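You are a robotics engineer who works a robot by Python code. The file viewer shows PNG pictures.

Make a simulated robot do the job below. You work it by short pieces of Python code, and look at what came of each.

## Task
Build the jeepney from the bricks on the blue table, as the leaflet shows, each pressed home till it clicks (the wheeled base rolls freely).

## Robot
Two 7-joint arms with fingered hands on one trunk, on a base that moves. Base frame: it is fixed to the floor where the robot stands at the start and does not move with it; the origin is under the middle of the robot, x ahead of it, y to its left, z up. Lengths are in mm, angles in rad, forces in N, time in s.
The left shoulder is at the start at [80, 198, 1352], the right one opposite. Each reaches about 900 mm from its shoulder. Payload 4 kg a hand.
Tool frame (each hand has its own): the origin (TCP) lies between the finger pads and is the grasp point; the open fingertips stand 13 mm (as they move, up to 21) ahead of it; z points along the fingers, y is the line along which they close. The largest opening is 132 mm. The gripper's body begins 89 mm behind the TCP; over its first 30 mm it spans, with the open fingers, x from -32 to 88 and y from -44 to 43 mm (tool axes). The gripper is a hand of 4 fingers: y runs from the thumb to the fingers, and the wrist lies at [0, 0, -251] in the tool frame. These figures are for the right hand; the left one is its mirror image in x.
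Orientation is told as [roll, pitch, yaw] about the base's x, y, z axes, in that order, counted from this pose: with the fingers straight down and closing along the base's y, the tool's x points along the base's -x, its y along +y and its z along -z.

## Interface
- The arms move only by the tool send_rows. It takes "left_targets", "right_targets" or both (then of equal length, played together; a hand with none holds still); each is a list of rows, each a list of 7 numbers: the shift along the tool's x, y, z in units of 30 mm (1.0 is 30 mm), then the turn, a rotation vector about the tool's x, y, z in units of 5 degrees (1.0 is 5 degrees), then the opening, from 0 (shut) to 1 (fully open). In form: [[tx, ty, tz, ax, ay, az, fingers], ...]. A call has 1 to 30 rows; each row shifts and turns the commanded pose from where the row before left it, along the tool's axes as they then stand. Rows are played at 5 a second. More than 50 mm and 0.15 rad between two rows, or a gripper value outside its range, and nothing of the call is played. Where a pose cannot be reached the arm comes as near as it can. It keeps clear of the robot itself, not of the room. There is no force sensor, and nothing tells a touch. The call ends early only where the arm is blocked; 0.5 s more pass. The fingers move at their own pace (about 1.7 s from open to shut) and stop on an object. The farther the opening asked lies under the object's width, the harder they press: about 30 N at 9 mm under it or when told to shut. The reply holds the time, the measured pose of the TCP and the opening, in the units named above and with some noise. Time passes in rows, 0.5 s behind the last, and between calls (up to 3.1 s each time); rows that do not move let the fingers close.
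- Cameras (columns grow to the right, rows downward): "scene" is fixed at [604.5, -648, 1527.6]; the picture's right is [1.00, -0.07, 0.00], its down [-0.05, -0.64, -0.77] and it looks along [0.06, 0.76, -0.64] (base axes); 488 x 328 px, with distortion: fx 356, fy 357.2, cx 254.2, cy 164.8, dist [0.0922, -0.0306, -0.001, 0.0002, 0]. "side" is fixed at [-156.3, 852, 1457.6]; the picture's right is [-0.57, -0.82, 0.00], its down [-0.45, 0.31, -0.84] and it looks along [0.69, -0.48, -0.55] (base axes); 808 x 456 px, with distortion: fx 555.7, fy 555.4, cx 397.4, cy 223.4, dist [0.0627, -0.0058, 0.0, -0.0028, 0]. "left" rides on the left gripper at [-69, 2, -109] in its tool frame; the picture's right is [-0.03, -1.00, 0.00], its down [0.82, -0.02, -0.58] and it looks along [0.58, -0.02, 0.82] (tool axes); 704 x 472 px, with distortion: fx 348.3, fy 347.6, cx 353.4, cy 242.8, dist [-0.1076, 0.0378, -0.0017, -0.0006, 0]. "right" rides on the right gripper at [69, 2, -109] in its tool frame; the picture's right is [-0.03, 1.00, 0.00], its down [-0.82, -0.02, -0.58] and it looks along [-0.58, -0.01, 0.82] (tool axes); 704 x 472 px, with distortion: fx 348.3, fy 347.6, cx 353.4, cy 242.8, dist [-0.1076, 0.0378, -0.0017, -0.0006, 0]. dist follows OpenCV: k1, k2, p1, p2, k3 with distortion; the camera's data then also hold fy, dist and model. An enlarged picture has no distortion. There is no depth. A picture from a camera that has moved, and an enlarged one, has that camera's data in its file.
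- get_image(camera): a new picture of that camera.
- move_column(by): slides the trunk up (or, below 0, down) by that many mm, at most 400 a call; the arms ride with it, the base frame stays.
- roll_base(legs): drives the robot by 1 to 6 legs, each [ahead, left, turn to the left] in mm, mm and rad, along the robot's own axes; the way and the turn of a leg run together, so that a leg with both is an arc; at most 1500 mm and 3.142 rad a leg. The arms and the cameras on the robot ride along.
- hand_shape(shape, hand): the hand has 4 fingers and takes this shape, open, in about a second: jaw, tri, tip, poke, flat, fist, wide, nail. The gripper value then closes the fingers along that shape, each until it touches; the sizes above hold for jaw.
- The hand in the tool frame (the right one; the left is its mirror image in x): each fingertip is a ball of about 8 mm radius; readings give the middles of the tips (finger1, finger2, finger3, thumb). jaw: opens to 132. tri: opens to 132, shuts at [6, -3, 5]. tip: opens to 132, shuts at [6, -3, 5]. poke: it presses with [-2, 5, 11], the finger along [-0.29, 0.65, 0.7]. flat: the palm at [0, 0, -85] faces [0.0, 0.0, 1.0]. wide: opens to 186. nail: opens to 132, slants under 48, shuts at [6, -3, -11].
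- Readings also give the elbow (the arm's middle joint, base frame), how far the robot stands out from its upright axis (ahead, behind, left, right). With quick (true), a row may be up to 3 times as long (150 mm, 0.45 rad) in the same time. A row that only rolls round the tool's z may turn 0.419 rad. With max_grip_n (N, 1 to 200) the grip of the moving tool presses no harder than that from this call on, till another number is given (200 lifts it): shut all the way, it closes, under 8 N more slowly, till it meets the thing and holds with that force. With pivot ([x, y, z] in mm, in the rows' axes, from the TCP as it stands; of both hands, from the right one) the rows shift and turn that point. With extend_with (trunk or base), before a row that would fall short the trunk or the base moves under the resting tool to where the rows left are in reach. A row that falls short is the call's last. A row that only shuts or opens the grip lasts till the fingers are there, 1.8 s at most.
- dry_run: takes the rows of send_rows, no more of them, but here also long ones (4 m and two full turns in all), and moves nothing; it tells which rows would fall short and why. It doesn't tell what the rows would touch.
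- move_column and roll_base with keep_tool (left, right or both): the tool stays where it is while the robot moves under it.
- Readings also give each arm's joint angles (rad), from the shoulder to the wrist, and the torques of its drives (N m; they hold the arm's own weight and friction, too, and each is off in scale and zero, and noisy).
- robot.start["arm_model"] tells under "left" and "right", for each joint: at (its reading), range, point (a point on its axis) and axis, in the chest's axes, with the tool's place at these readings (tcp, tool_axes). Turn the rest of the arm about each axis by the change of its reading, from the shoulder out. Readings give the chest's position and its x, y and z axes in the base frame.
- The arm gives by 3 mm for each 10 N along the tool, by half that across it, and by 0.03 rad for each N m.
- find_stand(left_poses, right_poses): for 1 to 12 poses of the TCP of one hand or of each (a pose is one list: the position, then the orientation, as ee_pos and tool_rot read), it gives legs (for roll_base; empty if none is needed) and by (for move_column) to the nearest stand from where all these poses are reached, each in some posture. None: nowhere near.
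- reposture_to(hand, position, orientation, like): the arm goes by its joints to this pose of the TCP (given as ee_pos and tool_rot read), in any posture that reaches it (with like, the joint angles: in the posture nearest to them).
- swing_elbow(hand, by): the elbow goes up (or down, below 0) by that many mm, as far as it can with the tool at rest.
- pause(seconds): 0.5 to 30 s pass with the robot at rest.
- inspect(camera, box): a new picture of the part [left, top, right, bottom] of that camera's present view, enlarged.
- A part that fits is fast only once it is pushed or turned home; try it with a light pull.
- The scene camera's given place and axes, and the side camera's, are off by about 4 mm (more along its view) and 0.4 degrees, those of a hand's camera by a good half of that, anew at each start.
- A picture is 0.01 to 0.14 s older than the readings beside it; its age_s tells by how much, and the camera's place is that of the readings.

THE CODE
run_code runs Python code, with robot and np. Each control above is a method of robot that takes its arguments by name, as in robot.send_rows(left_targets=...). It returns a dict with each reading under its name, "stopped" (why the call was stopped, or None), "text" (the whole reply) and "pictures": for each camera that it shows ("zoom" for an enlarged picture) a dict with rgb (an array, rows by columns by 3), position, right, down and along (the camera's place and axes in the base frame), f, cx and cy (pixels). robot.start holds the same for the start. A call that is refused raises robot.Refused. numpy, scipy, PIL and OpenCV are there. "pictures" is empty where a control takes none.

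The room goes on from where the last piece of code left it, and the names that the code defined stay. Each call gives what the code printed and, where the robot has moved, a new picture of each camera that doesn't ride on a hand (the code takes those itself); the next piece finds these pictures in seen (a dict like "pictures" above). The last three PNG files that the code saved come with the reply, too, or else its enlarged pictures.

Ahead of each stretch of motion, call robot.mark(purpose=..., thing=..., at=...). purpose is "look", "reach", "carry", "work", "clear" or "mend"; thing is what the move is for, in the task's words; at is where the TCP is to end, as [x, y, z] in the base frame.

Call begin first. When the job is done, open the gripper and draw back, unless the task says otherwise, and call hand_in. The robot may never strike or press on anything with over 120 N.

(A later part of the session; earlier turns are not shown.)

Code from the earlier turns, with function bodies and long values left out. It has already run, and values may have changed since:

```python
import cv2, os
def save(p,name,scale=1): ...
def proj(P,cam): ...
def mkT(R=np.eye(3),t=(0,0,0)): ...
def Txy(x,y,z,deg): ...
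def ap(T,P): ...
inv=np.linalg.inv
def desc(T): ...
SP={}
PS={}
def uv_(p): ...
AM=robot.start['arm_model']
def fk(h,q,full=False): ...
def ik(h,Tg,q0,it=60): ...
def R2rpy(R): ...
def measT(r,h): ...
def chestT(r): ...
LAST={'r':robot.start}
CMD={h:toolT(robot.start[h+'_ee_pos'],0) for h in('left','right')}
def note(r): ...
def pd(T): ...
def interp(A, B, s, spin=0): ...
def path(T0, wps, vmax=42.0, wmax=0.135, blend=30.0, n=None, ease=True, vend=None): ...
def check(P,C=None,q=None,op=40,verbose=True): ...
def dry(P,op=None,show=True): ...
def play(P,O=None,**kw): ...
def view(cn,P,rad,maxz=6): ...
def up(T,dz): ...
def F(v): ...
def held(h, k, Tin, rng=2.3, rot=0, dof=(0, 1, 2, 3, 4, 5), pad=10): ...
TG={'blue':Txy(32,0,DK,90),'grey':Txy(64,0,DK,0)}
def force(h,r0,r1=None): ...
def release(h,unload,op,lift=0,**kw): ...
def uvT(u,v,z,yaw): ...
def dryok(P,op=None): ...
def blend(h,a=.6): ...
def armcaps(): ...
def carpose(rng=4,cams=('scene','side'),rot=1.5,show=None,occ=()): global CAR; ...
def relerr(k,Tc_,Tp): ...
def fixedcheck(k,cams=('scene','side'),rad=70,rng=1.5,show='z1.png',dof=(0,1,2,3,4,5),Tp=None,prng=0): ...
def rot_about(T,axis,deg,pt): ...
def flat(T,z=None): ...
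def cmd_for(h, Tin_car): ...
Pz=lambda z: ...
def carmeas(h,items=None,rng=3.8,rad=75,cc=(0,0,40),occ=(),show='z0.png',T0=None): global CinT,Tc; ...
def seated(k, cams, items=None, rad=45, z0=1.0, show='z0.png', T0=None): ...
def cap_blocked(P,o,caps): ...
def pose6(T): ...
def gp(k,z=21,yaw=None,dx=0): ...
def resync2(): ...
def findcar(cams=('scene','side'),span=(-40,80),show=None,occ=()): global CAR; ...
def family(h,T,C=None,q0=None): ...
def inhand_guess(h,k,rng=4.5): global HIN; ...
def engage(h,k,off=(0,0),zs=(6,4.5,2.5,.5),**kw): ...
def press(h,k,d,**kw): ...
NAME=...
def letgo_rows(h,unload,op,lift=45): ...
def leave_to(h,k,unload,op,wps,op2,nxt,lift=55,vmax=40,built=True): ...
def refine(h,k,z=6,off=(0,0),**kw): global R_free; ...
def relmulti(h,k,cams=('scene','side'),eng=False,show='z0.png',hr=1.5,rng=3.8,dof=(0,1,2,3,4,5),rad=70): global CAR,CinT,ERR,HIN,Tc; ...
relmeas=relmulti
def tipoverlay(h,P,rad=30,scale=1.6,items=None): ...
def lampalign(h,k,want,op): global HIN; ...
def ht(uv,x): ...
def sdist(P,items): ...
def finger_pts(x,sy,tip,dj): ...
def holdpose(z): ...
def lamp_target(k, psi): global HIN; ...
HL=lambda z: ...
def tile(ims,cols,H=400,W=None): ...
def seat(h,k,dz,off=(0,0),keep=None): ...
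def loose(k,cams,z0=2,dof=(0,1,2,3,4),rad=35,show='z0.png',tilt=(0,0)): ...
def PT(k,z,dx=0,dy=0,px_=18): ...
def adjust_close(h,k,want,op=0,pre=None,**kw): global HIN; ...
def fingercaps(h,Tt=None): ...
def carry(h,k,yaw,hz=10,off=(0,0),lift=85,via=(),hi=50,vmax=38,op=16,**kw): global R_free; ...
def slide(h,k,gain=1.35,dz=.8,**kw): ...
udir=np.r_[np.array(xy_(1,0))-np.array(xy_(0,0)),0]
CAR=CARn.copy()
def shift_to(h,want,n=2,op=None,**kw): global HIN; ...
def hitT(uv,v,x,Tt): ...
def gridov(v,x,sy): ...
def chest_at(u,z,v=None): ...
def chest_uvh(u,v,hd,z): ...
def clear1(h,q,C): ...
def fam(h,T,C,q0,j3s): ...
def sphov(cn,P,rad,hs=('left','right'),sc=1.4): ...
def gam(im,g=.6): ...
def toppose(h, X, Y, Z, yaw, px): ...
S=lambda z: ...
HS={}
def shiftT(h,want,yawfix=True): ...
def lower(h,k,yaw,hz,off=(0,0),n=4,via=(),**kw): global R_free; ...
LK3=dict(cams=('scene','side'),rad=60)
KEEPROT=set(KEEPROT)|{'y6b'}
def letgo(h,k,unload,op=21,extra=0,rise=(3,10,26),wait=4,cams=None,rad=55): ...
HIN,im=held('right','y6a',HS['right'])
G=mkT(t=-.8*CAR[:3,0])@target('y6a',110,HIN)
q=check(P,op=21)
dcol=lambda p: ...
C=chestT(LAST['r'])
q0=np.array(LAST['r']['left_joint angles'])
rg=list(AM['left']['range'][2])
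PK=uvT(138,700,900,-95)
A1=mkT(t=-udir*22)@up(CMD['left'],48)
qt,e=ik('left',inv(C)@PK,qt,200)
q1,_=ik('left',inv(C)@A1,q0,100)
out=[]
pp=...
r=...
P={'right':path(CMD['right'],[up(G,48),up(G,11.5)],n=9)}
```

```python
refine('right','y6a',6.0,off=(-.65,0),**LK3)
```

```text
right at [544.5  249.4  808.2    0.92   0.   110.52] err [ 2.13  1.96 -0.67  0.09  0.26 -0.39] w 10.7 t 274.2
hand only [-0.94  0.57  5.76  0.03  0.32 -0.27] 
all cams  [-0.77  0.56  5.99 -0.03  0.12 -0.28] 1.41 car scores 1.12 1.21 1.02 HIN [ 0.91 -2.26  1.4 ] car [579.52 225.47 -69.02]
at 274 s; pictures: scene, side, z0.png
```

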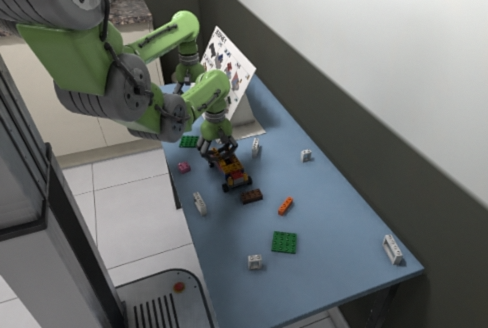

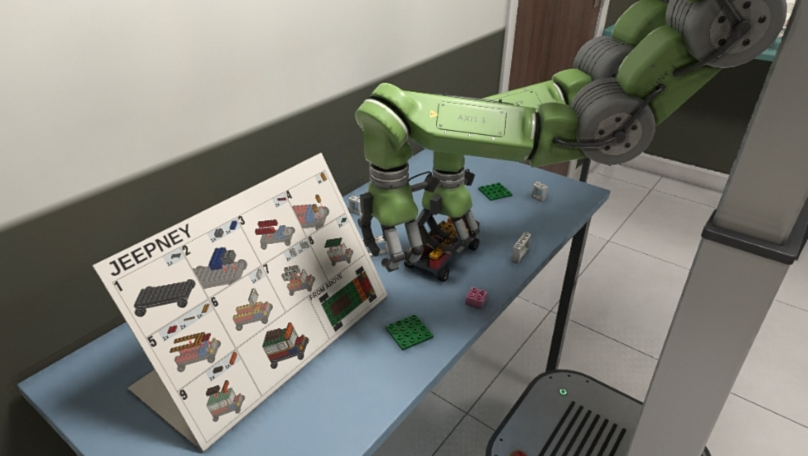

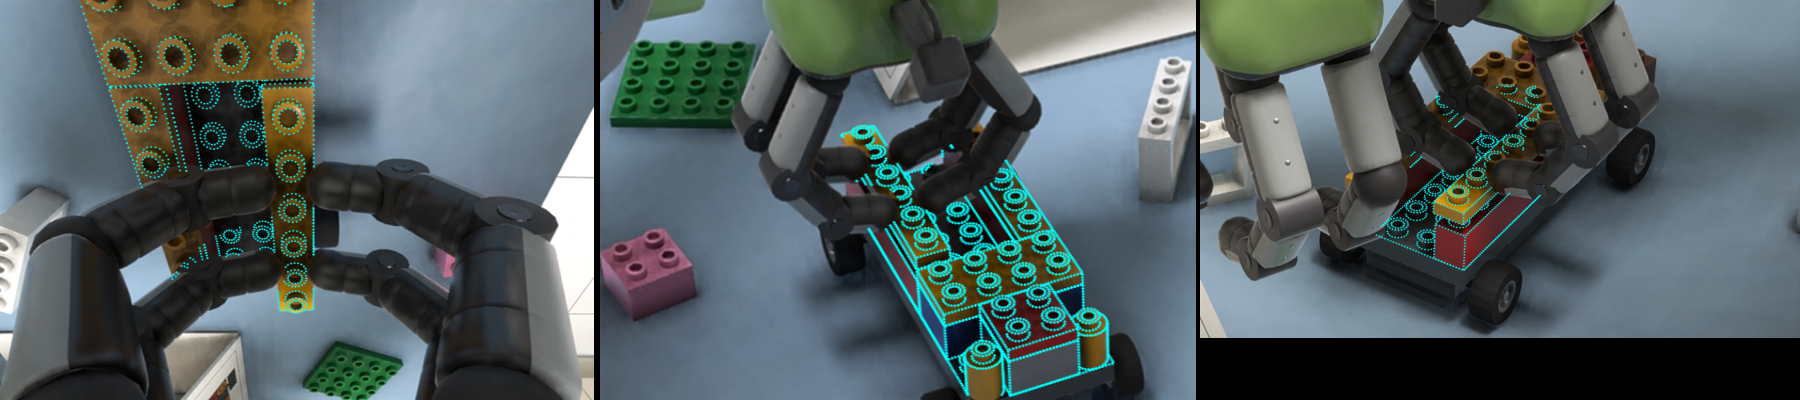

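```python
r=engage('right','y6a',off=(-.25,-.1),zs=(5.6,5,3.4,1.6),**LK3)
```

```text
right at [543.6  248.6  805.5    0.74   0.   111.1 ] err [ 1.67  1.88  1.02 -0.06  0.13 -0.09] w 10.8 t 275.3
hand only [-0.05  0.07  3.19 -0.84  0.1   0.03] 
all cams  [ 0.03  0.09  3.32 -0.6   0.06  0.04] 1.43 car scores 1.09 1.19 1.06 HIN [ 0.93 -2.24  1.25] car [578.86 226.35 -68.83]
F [-3.66 -8.95  7.55]
at 275 s; pictures: scene, side, z0.png
```

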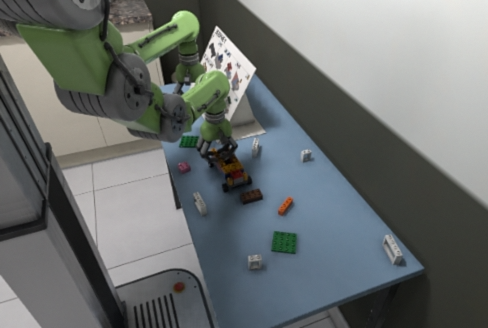

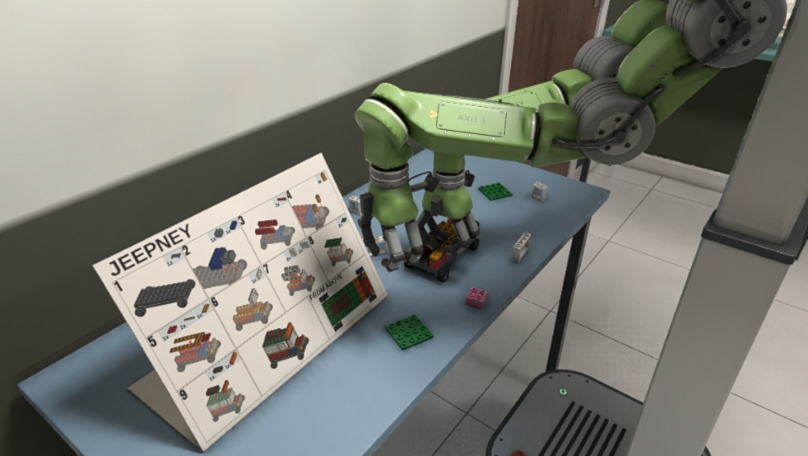

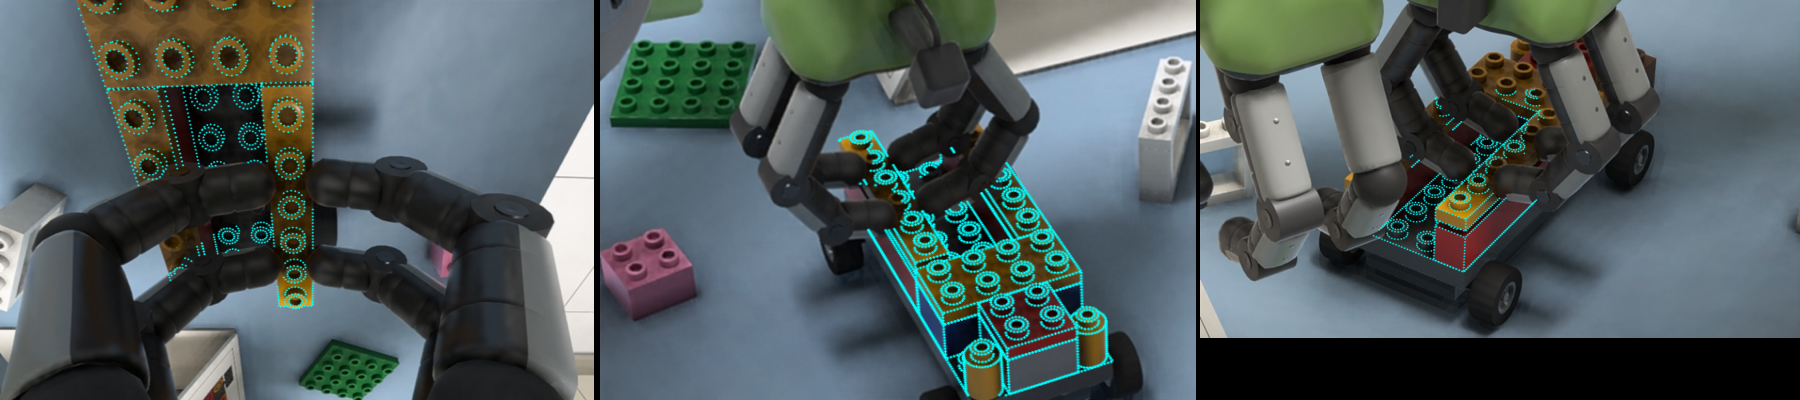

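```python
r=press('right','y6a',13.5,**LK3)
```

```text
right at [543.6  250.9  799.6    0.46  -0.34 111.04] err [ 1.67  4.18  8.62 -0.35 -0.21 -0.15] w 13.3 t 276.9
hand only [-0.2   0.1  -0.36  0.07  0.16  0.1 ] 
all cams  [-0.1   0.09 -0.21  0.04  0.05  0.12] 1.34 car scores 1.07 1.15 0.9 HIN [ 0.87 -1.94 -0.32] car [577.71 229.31 -68.83]
F [ -0.09  -3.75 -15.4 ] [[18.5, 13.1, -12.8], [-18.3, 13.0, -11.8], [-18.3, -13.1, -12.2], [18.0, -12.6, -12.9]]
at 277 s; pictures: scene, side, z0.png
```

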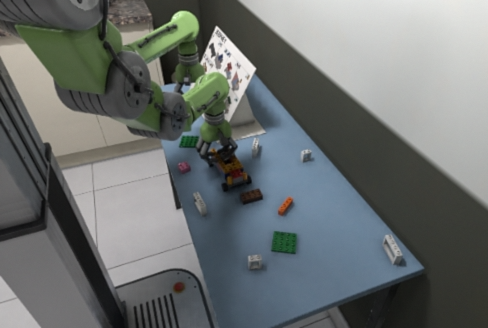

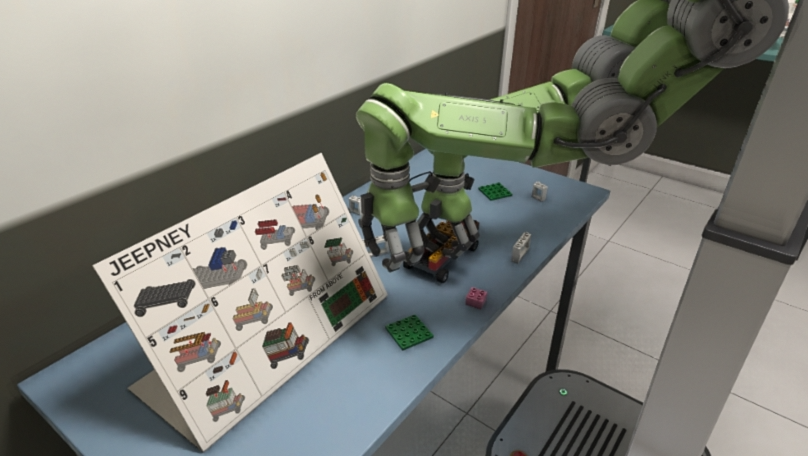

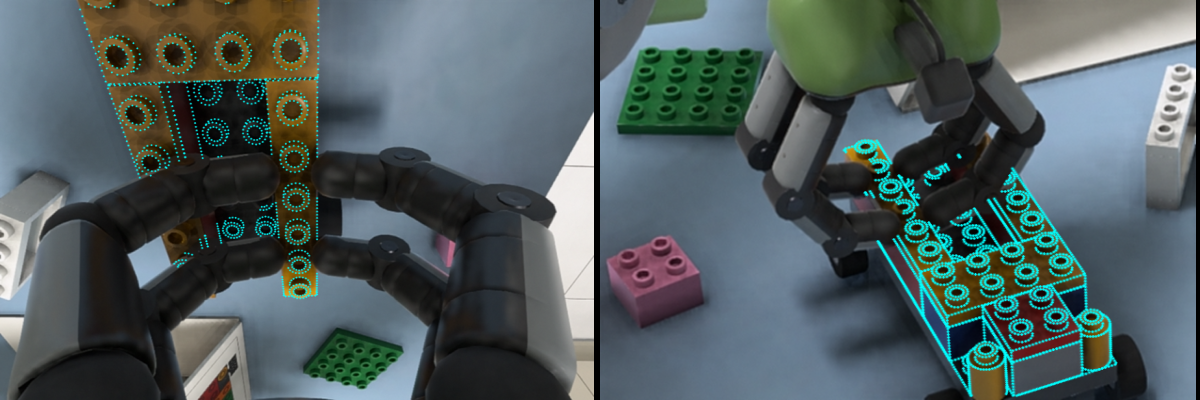

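```python
rel=letgo('right','y6a',10.2)
z=robot.inspect(camera='side',box=[150,160,400,400])['pictures']['zoom'];save(z,'z1.png',1.6)
```

```text
right at [543.5  247.6  826.4    0.86  -0.11 110.92] err [ 1.57  0.88 -0.78  0.06  0.02 -0.26] w 21.1 t 280.5
[[17.9, 18.3, -11.1], [-17.7, 18.5, -10.8], [-17.5, -17.8, -11.7], [18.2, -19.0, -11.6]]
[[  1.03   4.     0.  ]
 [  0.78 -12.     0.  ]
 [  0.61  -3.     0.  ]]
car [579.   225.46 -68.7 ] moved [ 0.06 -0.19  0.13] 1.18
scene 1.19; side 1.15; right 1.18; y6a [-0.04  0.17 -0.04  0.01 -0.03 -0.  ] 1.37
at 280 s; pictures: scene, side, z0.png, z1.png
```

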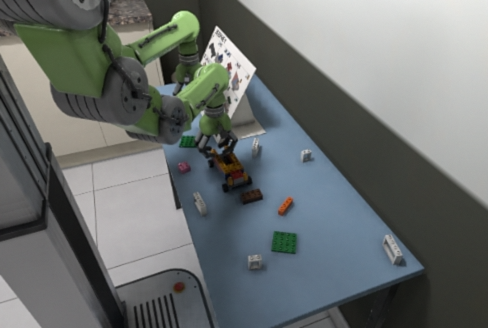

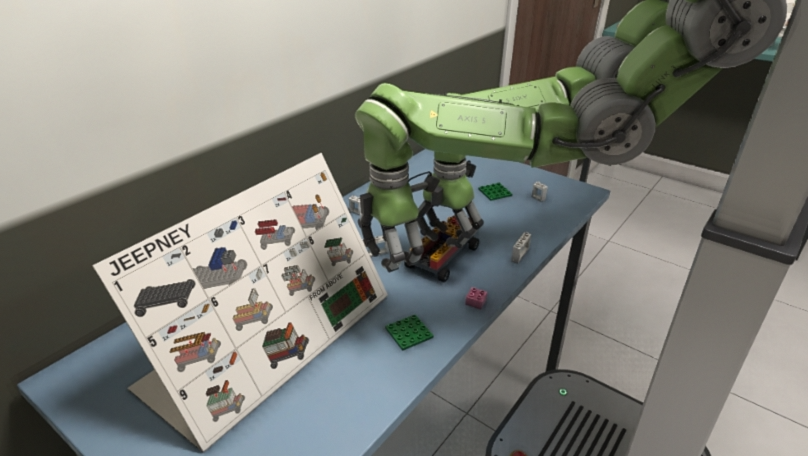

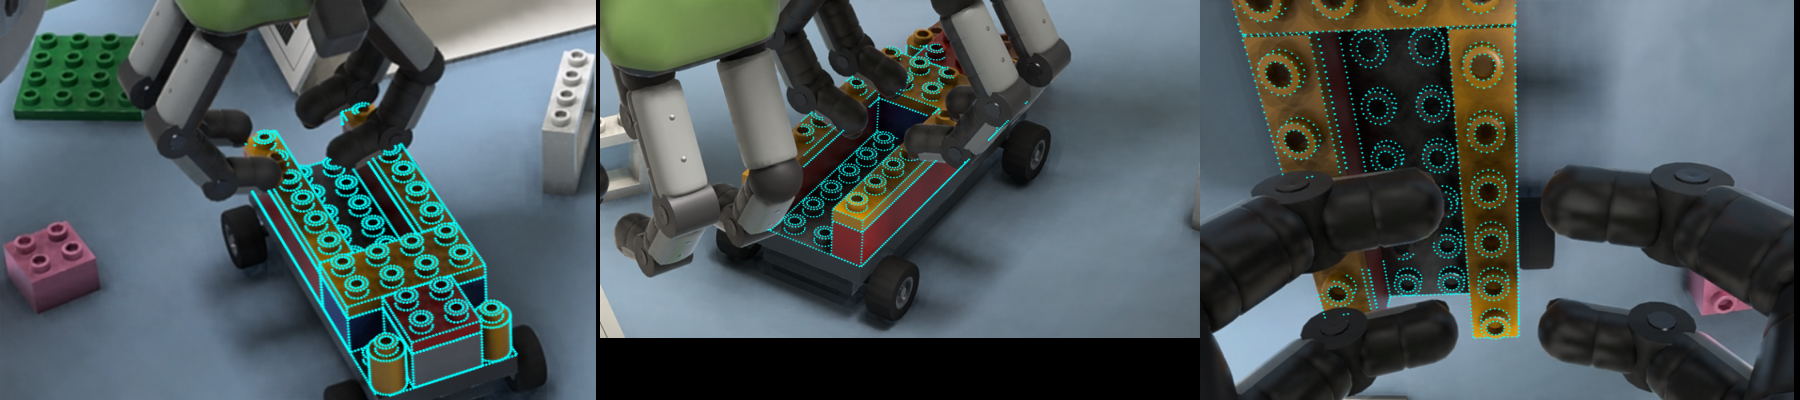

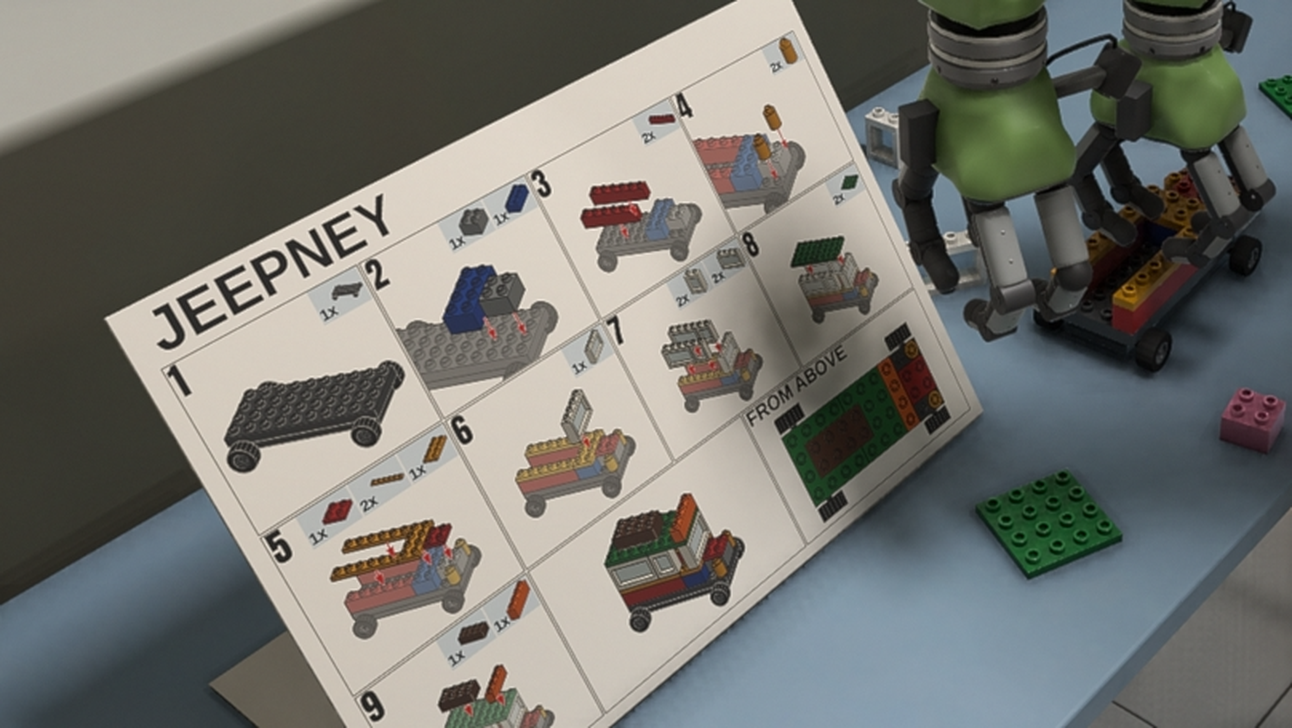

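```python
ZW=32+19.2+6.4
TG['w4a']=Txy(40,0,ZW,90);TG['w2a']=Txy(0,24,ZW,0);TG['w2b']=Txy(0,-24,ZW,0);TG['w4c']=Txy(-48,24,ZW,0);TG['w4b']=Txy(-48,-24,ZW,0)
TG['greenA']=Txy(-48,0,ZW+38.4,0);TG['greenB']=Txy(16,0,ZW+38.4,0);TG['brown']=Txy(-32,0,ZW+38.4+6.4,0);TG['orange']=Txy(40,0,ZW+38.4+6.4,90)
def reach(h,k,yaw,dx=0,above=18,via=(),op=21,n=None,vmax=38):
    zg=SP[k][2]-5.9;G=gp(k,zg,yaw,dx);robot.mark(purpose='reach',thing=NAME[k],at=F(G[:3,3]))
    P={h:path(CMD[h],list(via)+[up(G,above)],n=n,vmax=vmax)};q=check(P,op=op);_,pp,_=fk(h,q[h],True);print('dcol',round(dcol(pp[2])),round(dcol(pp[3])))
    if not dry(P): raise RuntimeError('dry')
    r=play(P,{h:op});inhand_guess(h,k);HS[h]=HIN.copy();print(r[h+'_fingertips'])
a=desc(PS['w4a'])[5]+180;G=gp('w4a',32.5,a)
reach('right','w4a',a,via=[up(CMD['right'],14),up(G,55)])
```

```text
{'leaf': 135.1, 'wall': 338.92, 'arms': 77.14, 'ik': 0.01, 'j7': 0.27} {'right': array([-0.91, -0.38,  0.44,  1.45,  2.57,  1.82,  0.24])}
dcol 205 195
DRY: every row is in reach
right at [492.4   83.9  799.1    0.29   0.   113.33] err [ 0.78  1.92 -0.2   0.29  0.   -0.02] w 21.1 t 282.4
right w4a [-0.26  2.53  0.08] [-0.09  2.01  1.04  0.09] 1.11
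w4a in hand [-0.06 -2.01 49.51] [ 0.27  0.05 -0.13] 1.22
[[17.9, 18.3, -11.1], [-17.7, 18.5, -10.8], [-17.5, -17.8, -11.7], [18.2, -19.0, -11.6]]
at 282 s; pictures: scene, side, z0.png
```

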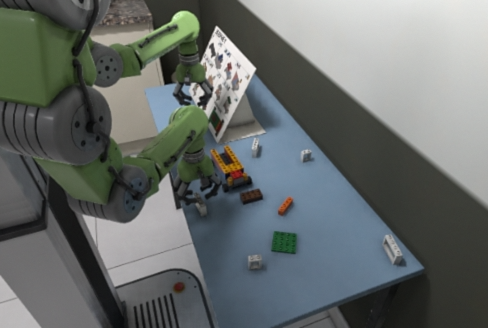

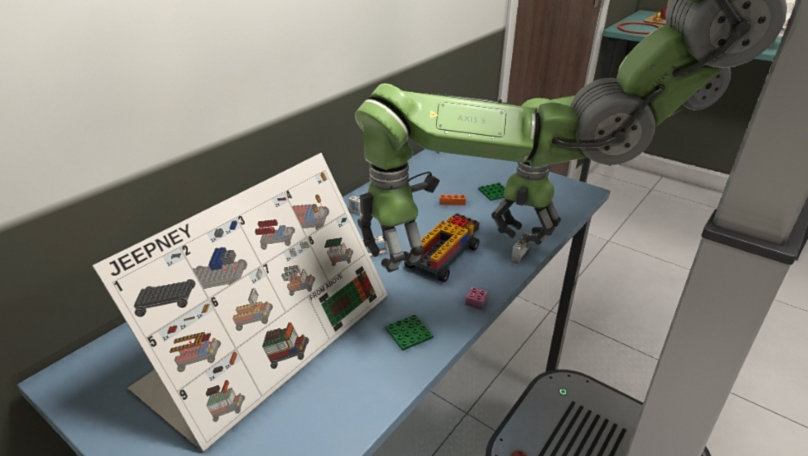

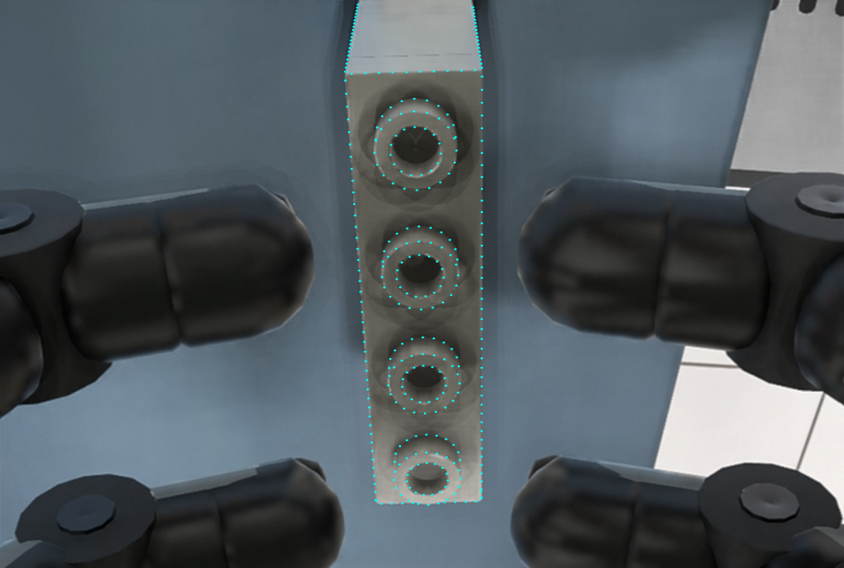

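```python
ims=[]
for cn,k in(('scene','w2b'),('side','w4a'),('side','w2a')):
    v,_=view(cn,ap(PS[k],[0,0,20]),20);sc=2 if cn=='scene' else 1.3;im=cv2.resize(v['rgb'],None,fx=sc,fy=sc,interpolation=cv2.INTER_CUBIC)
    sy=np.sign(ap(inv(PS[k]),v['position'])[1])
    for z in(38.4,36.4,34.4,32.4,30.4,0,6.4):
        u,w=(proj(ap(PS[k],np.array([[0,sy*7.9,z]])),v)[0]+.5)*sc-.5;cv2.circle(im,(int(round(u)),int(round(w))),1,(255,0,0),-1)
    u,w=(proj(ap(PS[k],np.array([[0,0,20.]])),v)[0]+.5)*sc;ims.append(cv2.resize(im[max(0,int(w)-130):int(w)+130,max(0,int(u)-130):int(u)+130],None,fx=2,fy=2,interpolation=cv2.INTER_CUBIC))
save(tile(ims,3,520,520),'z0.png')
```

```text
at 282 s; pictures: z0.png
```

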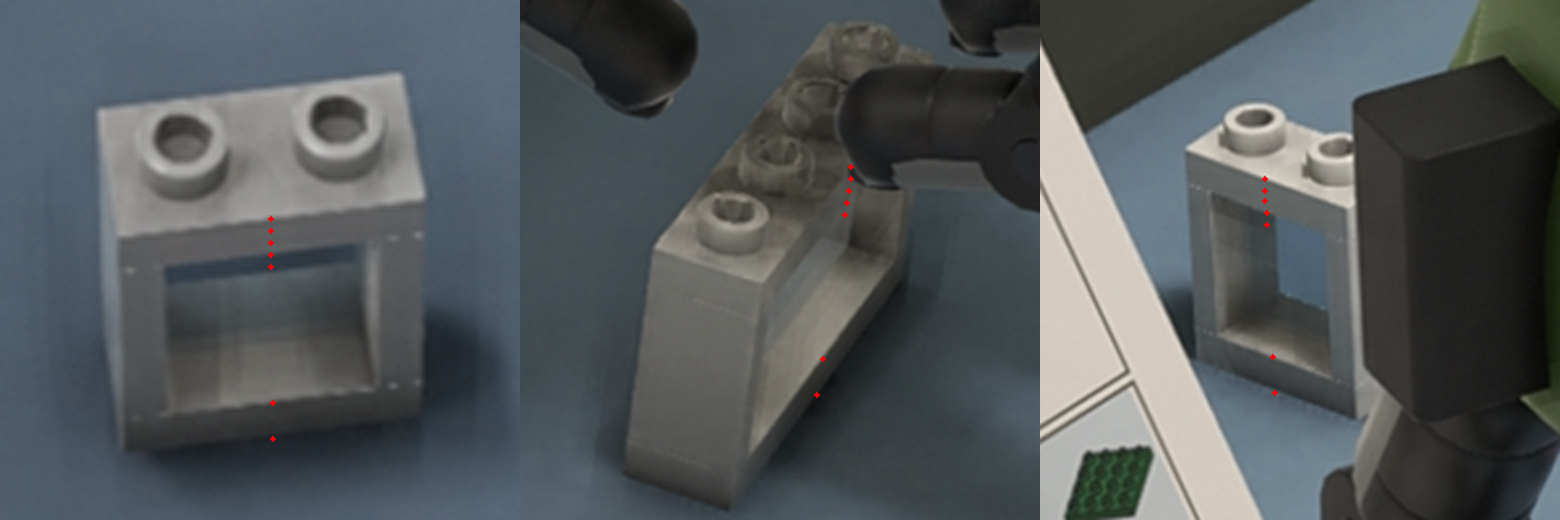

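```python
def pinch(h,k,x,dz=-5.6,f=10,wait=7,op=21):
    global HIN
    G=shiftT(h,(x,0,SP[k][2]+dz));P={h:[interp(CMD[h],G,s) for s in(.35,.72,.95,1)]+[G]*wait}
    r=play(P,{h:[op]*4+[0]},max_grip_n=f);print(r[h+'_fingertips'])
    HS[h],im=held(h,k,HS[h]);HIN=HS[h].copy();save(im,'z0.png',.7)
pinch('right','w4a',.6)
```

```text
right at [493.7   83.6  782.9    0.29  -0.11 113.33] err [ 1.68  0.73  0.32  0.29 -0.11 -0.15] w 10.3 t 286.0
[[18.4, 12.5, -11.4], [-17.1, 14.0, -11.1], [-18.0, -12.0, -10.8], [17.5, -12.4, -11.2]]
w4a in hand [-0.73 -0.93 34.14] [-0.48  0.13 -0.87] 1.26
at 286 s; pictures: scene, side, z0.png
```

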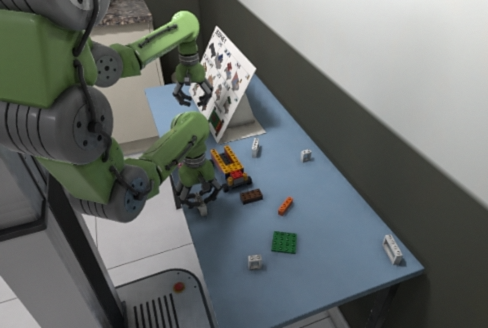

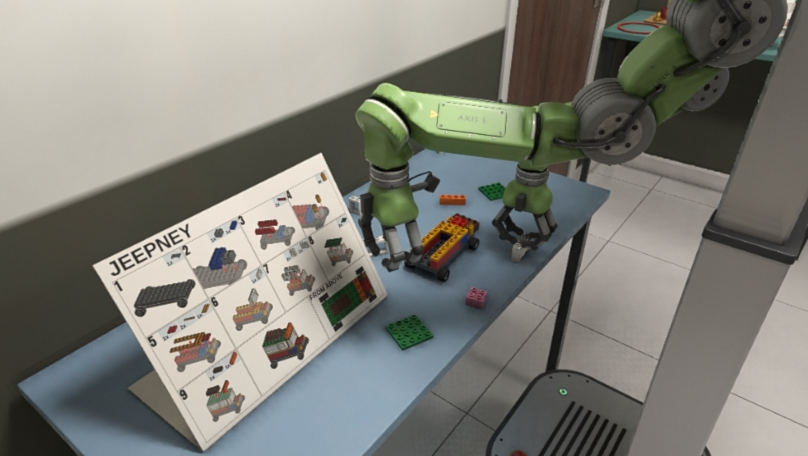

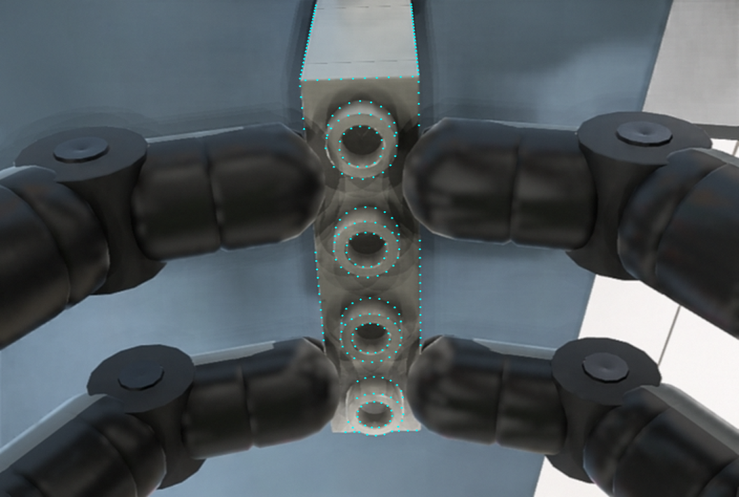

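```python
carpose(rng=2)
carry('right','w4a',21,hz=10,lift=92,hi=40,vmax=34,op=16,**LK3);print(LAST['r']['right_fingertips'])
```

```text
car [578.98 225.42 -68.71] moved [ 0.03 -0.03 -0.  ] 1.47
{'leaf': 183.27, 'wall': 309.68, 'arms': 132.48, 'ik': 0.0, 'j7': 1.65} {'right': array([-0.78,  0.11,  0.3 ,  1.2 ,  2.48,  1.99,  1.65])}
DRY: every row is in reach
right at [593.5  190.   849.5   -0.23  -0.34  20.57] err [ 1.18  0.99 -1.09  0.25 -0.21  0.14] w 9.8 t 289.9
hand only [-1.44  2.65  8.66  0.37  0.64 -0.18] 
all cams  [-1.28  2.51  8.72  0.22  0.45 -0.29] 1.56 car scores 1.25 1.24 1.37 HIN [-0.58 -0.95 34.28] car [578.97 225.5  -68.67]
[[18.4, 12.5, -11.4], [-17.6, 14.3, -11.1], [-18.0, -12.0, -10.8], [17.5, -12.4, -11.2]]
at 290 s; pictures: scene, side, z0.png
```

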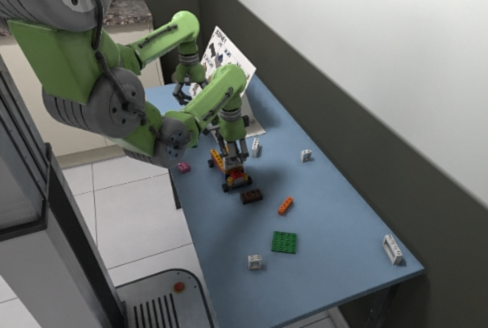

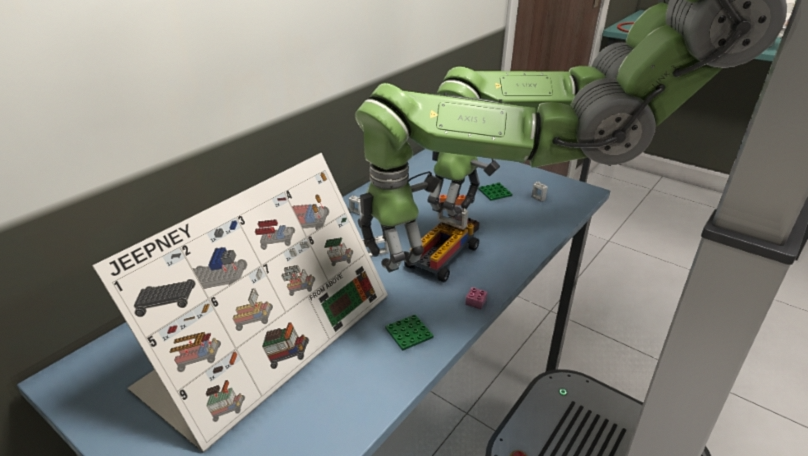

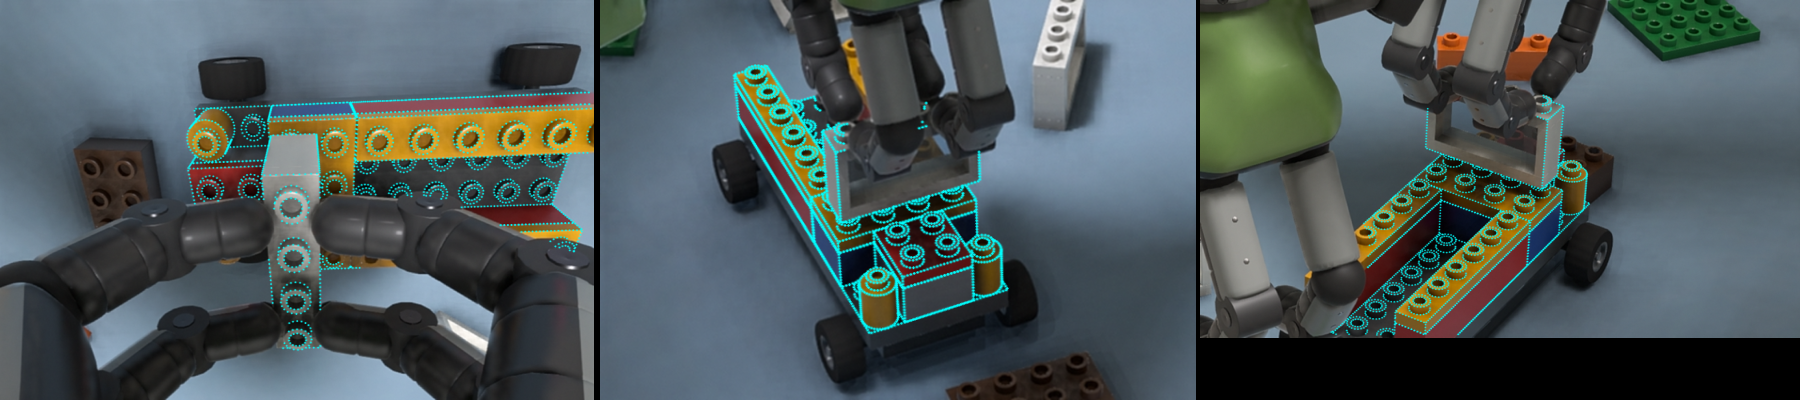

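```python
refine('right','w4a',6.2,**LK3)
```

```text
right at [593.   187.9  848.    -0.92   0.17  20.51] err [ 2.54  0.7  -0.08  0.02  0.09 -0.21] w 9.8 t 291.5
hand only [ 0.77 -0.82  6.8  -0.19 -0.03 -0.31] 
all cams  [ 0.88 -0.72  6.68 -0.13 -0.14 -0.37] 1.54 car scores 1.21 1.26 1.39 HIN [-0.6  -0.96 34.32] car [578.98 225.52 -68.67]
at 291 s; pictures: scene, side, z0.png
```

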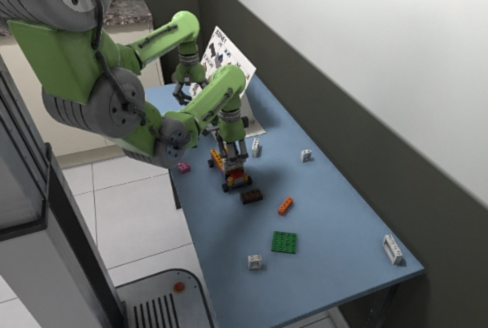

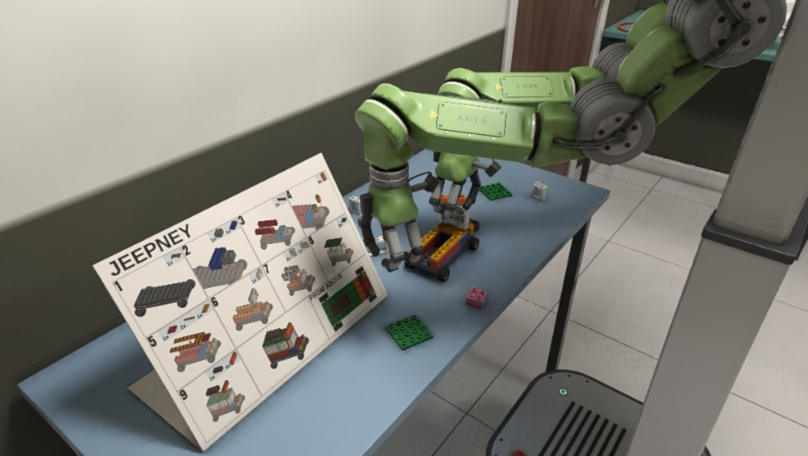

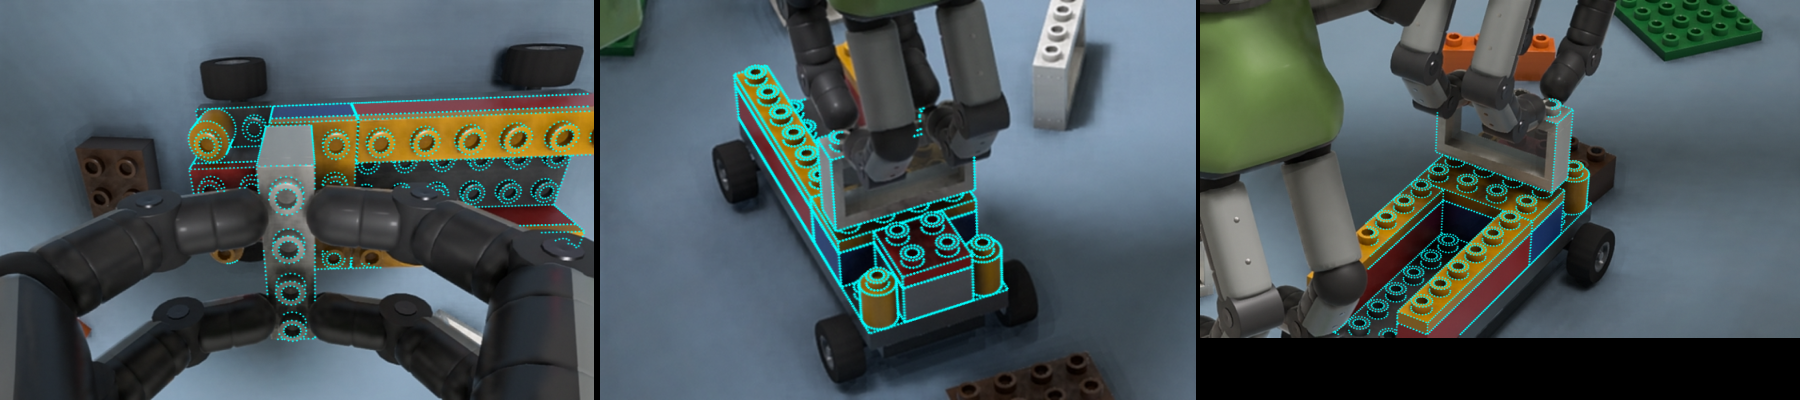

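```python
KEEPROT=set(KEEPROT)|{'w4a'}
refine('right','w4a',5.2,**LK3)
```

```text
right at [591.5  188.8  846.3   -1.03   0.17  20.51] err [ 0.7   0.52 -0.3  -0.09  0.09 -0.21] w 9.4 t 292.3
hand only [-0.54  0.87  5.22  0.7   0.33 -0.42] 
all cams  [-0.48  0.78  5.21  0.55  0.29 -0.42] 1.54 car scores 1.21 1.27 1.39 HIN [-1.08 -0.57 34.59] car [578.95 225.49 -68.69]
at 292 s; pictures: scene, side, z0.png
```

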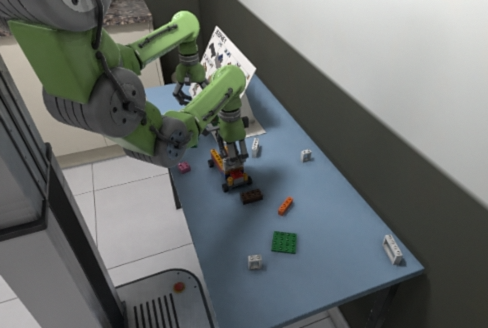

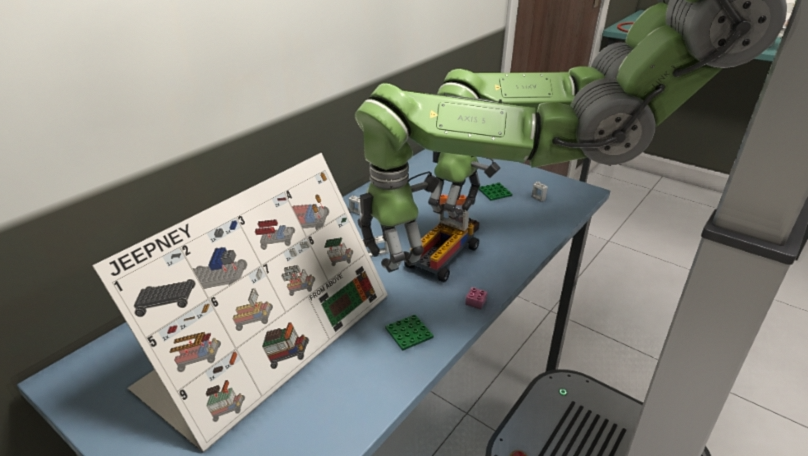

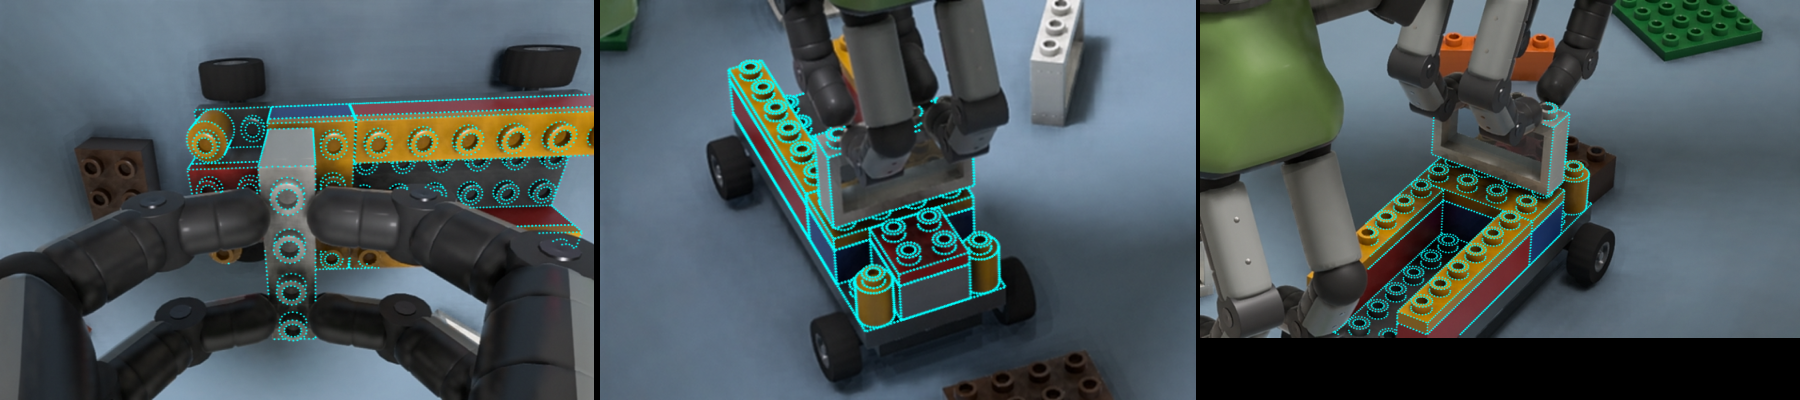

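```python
r=engage('right','w4a',off=(ERR[0]*.4,ERR[1]*.4),zs=(5,4.2,2.8,1.2),**LK3);print(r['right_fingertips'])
```

```text
right at [592.   187.8  845.2   -0.92   0.17  20.51] err [ 1.53 -0.04  2.62  0.02  0.09 -0.21] w 9.4 t 293.3
hand only [ 0.07  0.03  3.63  0.47  0.42 -0.31] 
all cams  [ 0.12  0.04  3.61  0.46  0.37 -0.3 ] 1.56 car scores 1.23 1.29 1.41 HIN [-1.   -0.61 34.44] car [579.05 225.58 -68.7 ]
F [-4.66 -7.87  6.59]
[[18.4, 12.5, -11.4], [-17.6, 14.3, -11.1], [-17.6, -13.3, -11.2], [17.5, -13.7, -10.1]]
at 293 s; pictures: scene, side, z0.png
```

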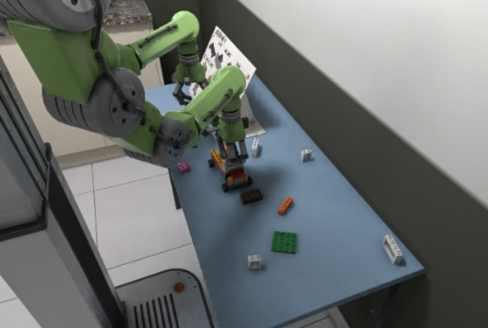

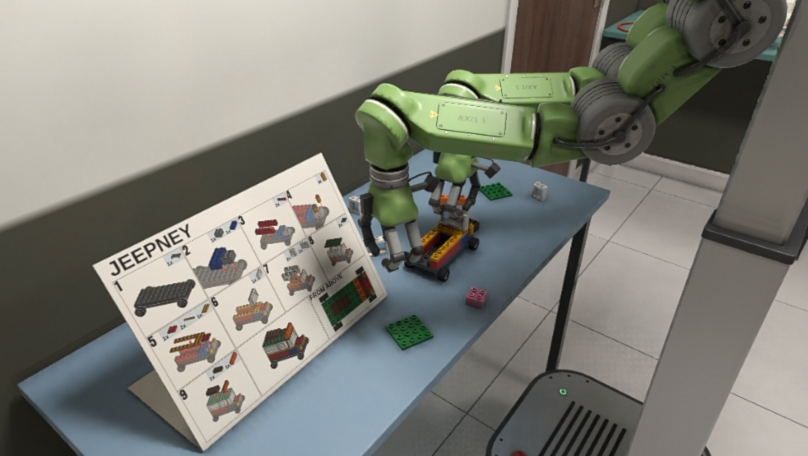

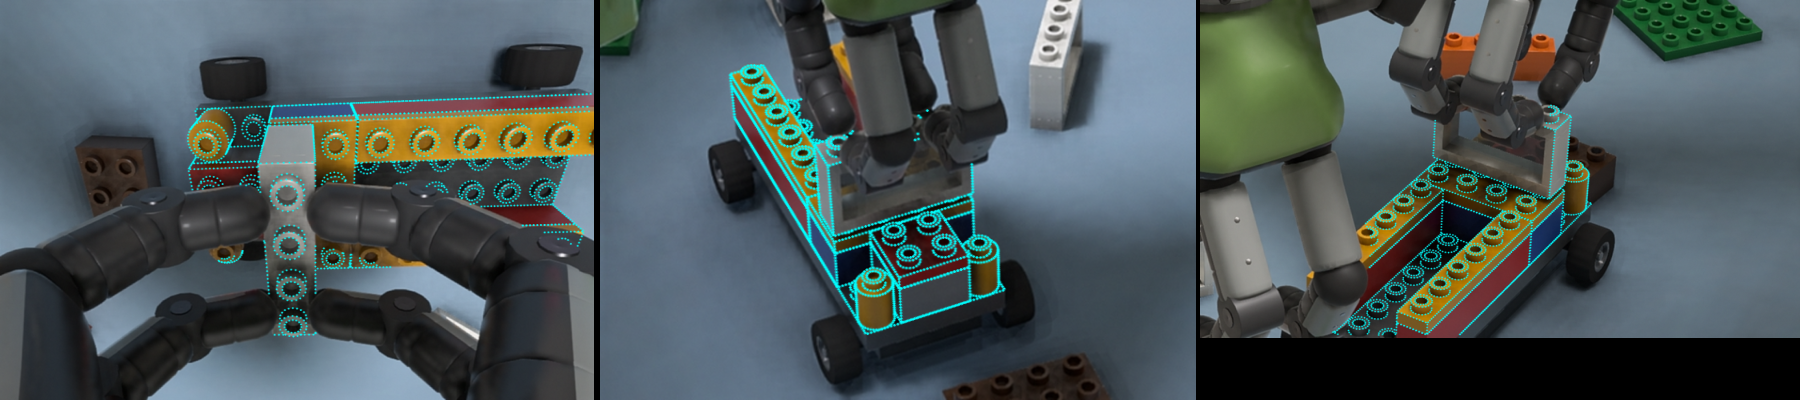

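```python
r=press('right','w4a',12,**LK3)
```

```text
right at [591.4  191.7  840.6   -0.57  -0.17  20.4 ] err [ 0.93  3.86 10.02  0.36 -0.25 -0.32] w 11.6 t 294.7
hand only [-0.   -0.05  0.33  0.2  -0.18 -0.22] 
all cams  [ 0.08  0.06  0.21  0.27 -0.27 -0.25] 1.44 car scores 1.23 1.29 1.41 HIN [-0.63 -1.13 33.48] car [578.23 227.92 -68.69]
F [  0.42  -3.36 -14.26] [[17.5, 13.6, -11.9], [-17.7, 13.6, -11.5], [-17.6, -13.3, -11.2], [18.1, -12.8, -10.6]]
at 295 s; pictures: scene, side, z0.png
```

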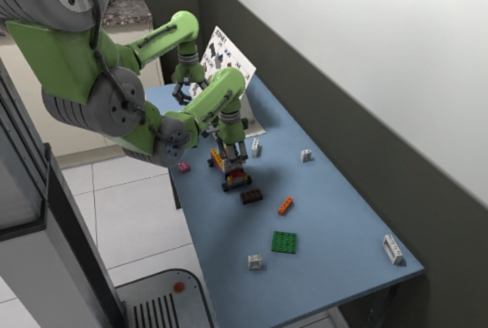

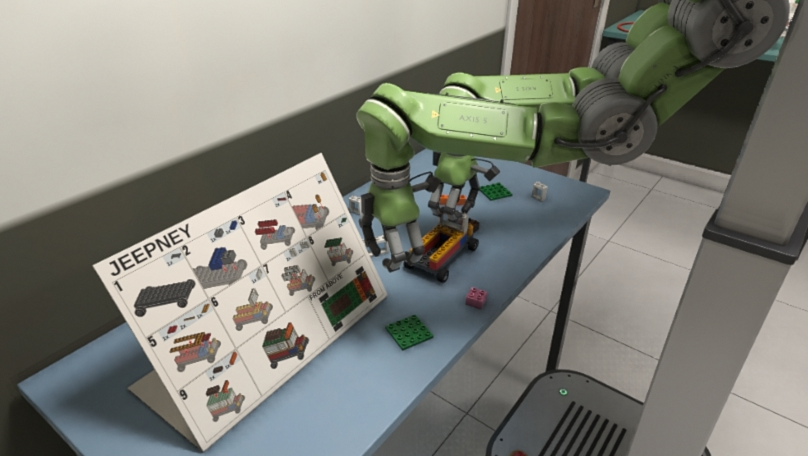

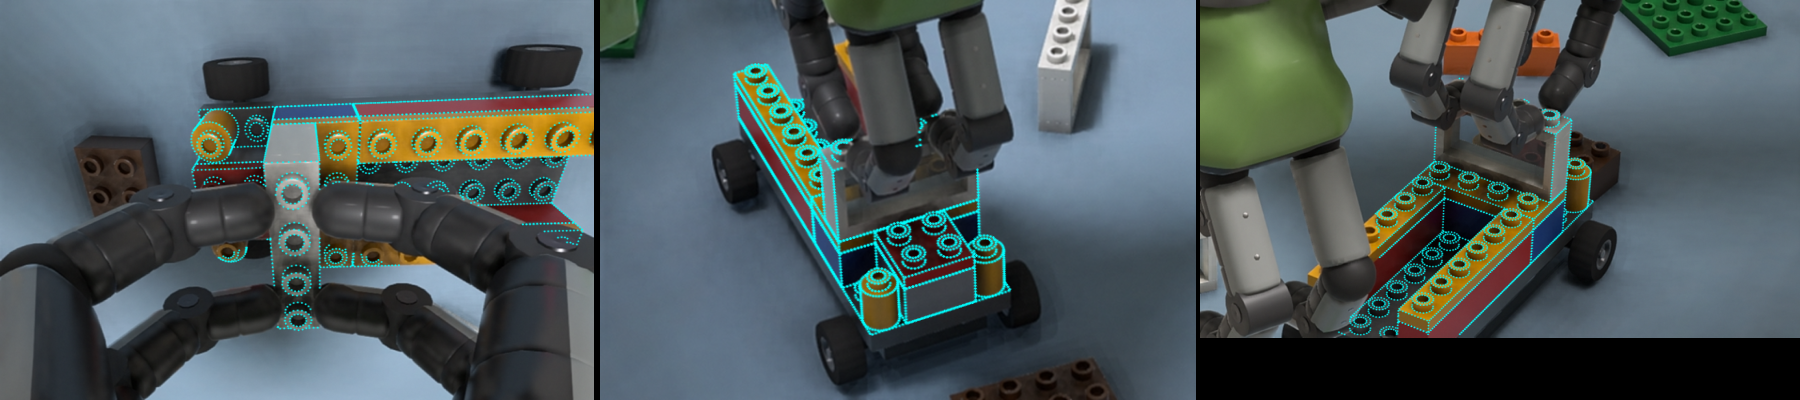

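```python
rel=letgo('right','w4a',10.8)
ims=[gam(view('scene',ap(CAR,[48,0,62]),10)[0]['rgb'],.7),gam(view('side',ap(CAR,[36,0,62]),10)[0]['rgb'],.7),gam(view('right',ap(CAR,[40,-32,60]),10)[0]['rgb'],.8)]
ims[0]=ims[0][80:250,120:375];ims[1]=ims[1][110:350,230:590]
save(tile([cv2.resize(i,(750,500),interpolation=cv2.INTER_CUBIC) for i in ims],2,500,750),'z1.png')
```

```text
right at [592.9  187.2  867.    -0.86   0.06  20.45] err [ 2.43 -0.64 -0.38  0.08 -0.02 -0.26] w 19.9 t 298.1
[[17.5, 18.0, -11.4], [-18.5, 18.2, -10.7], [-17.7, -18.6, -12.0], [17.1, -19.3, -11.1]]
[[  1.24   3.     0.  ]
 [  0.82 -13.     0.  ]
 [  0.74  -4.     0.  ]]
car [579.42 224.77 -68.7 ] moved [ 0.36 -0.03 -0.01] 1.36
scene 1.29; side 1.44; right 1.22; w4a [-0.04  0.05  0.15  0.21 -0.1  -0.  ] 1.37
at 298 s; pictures: scene, side, z0.png, z1.png
```

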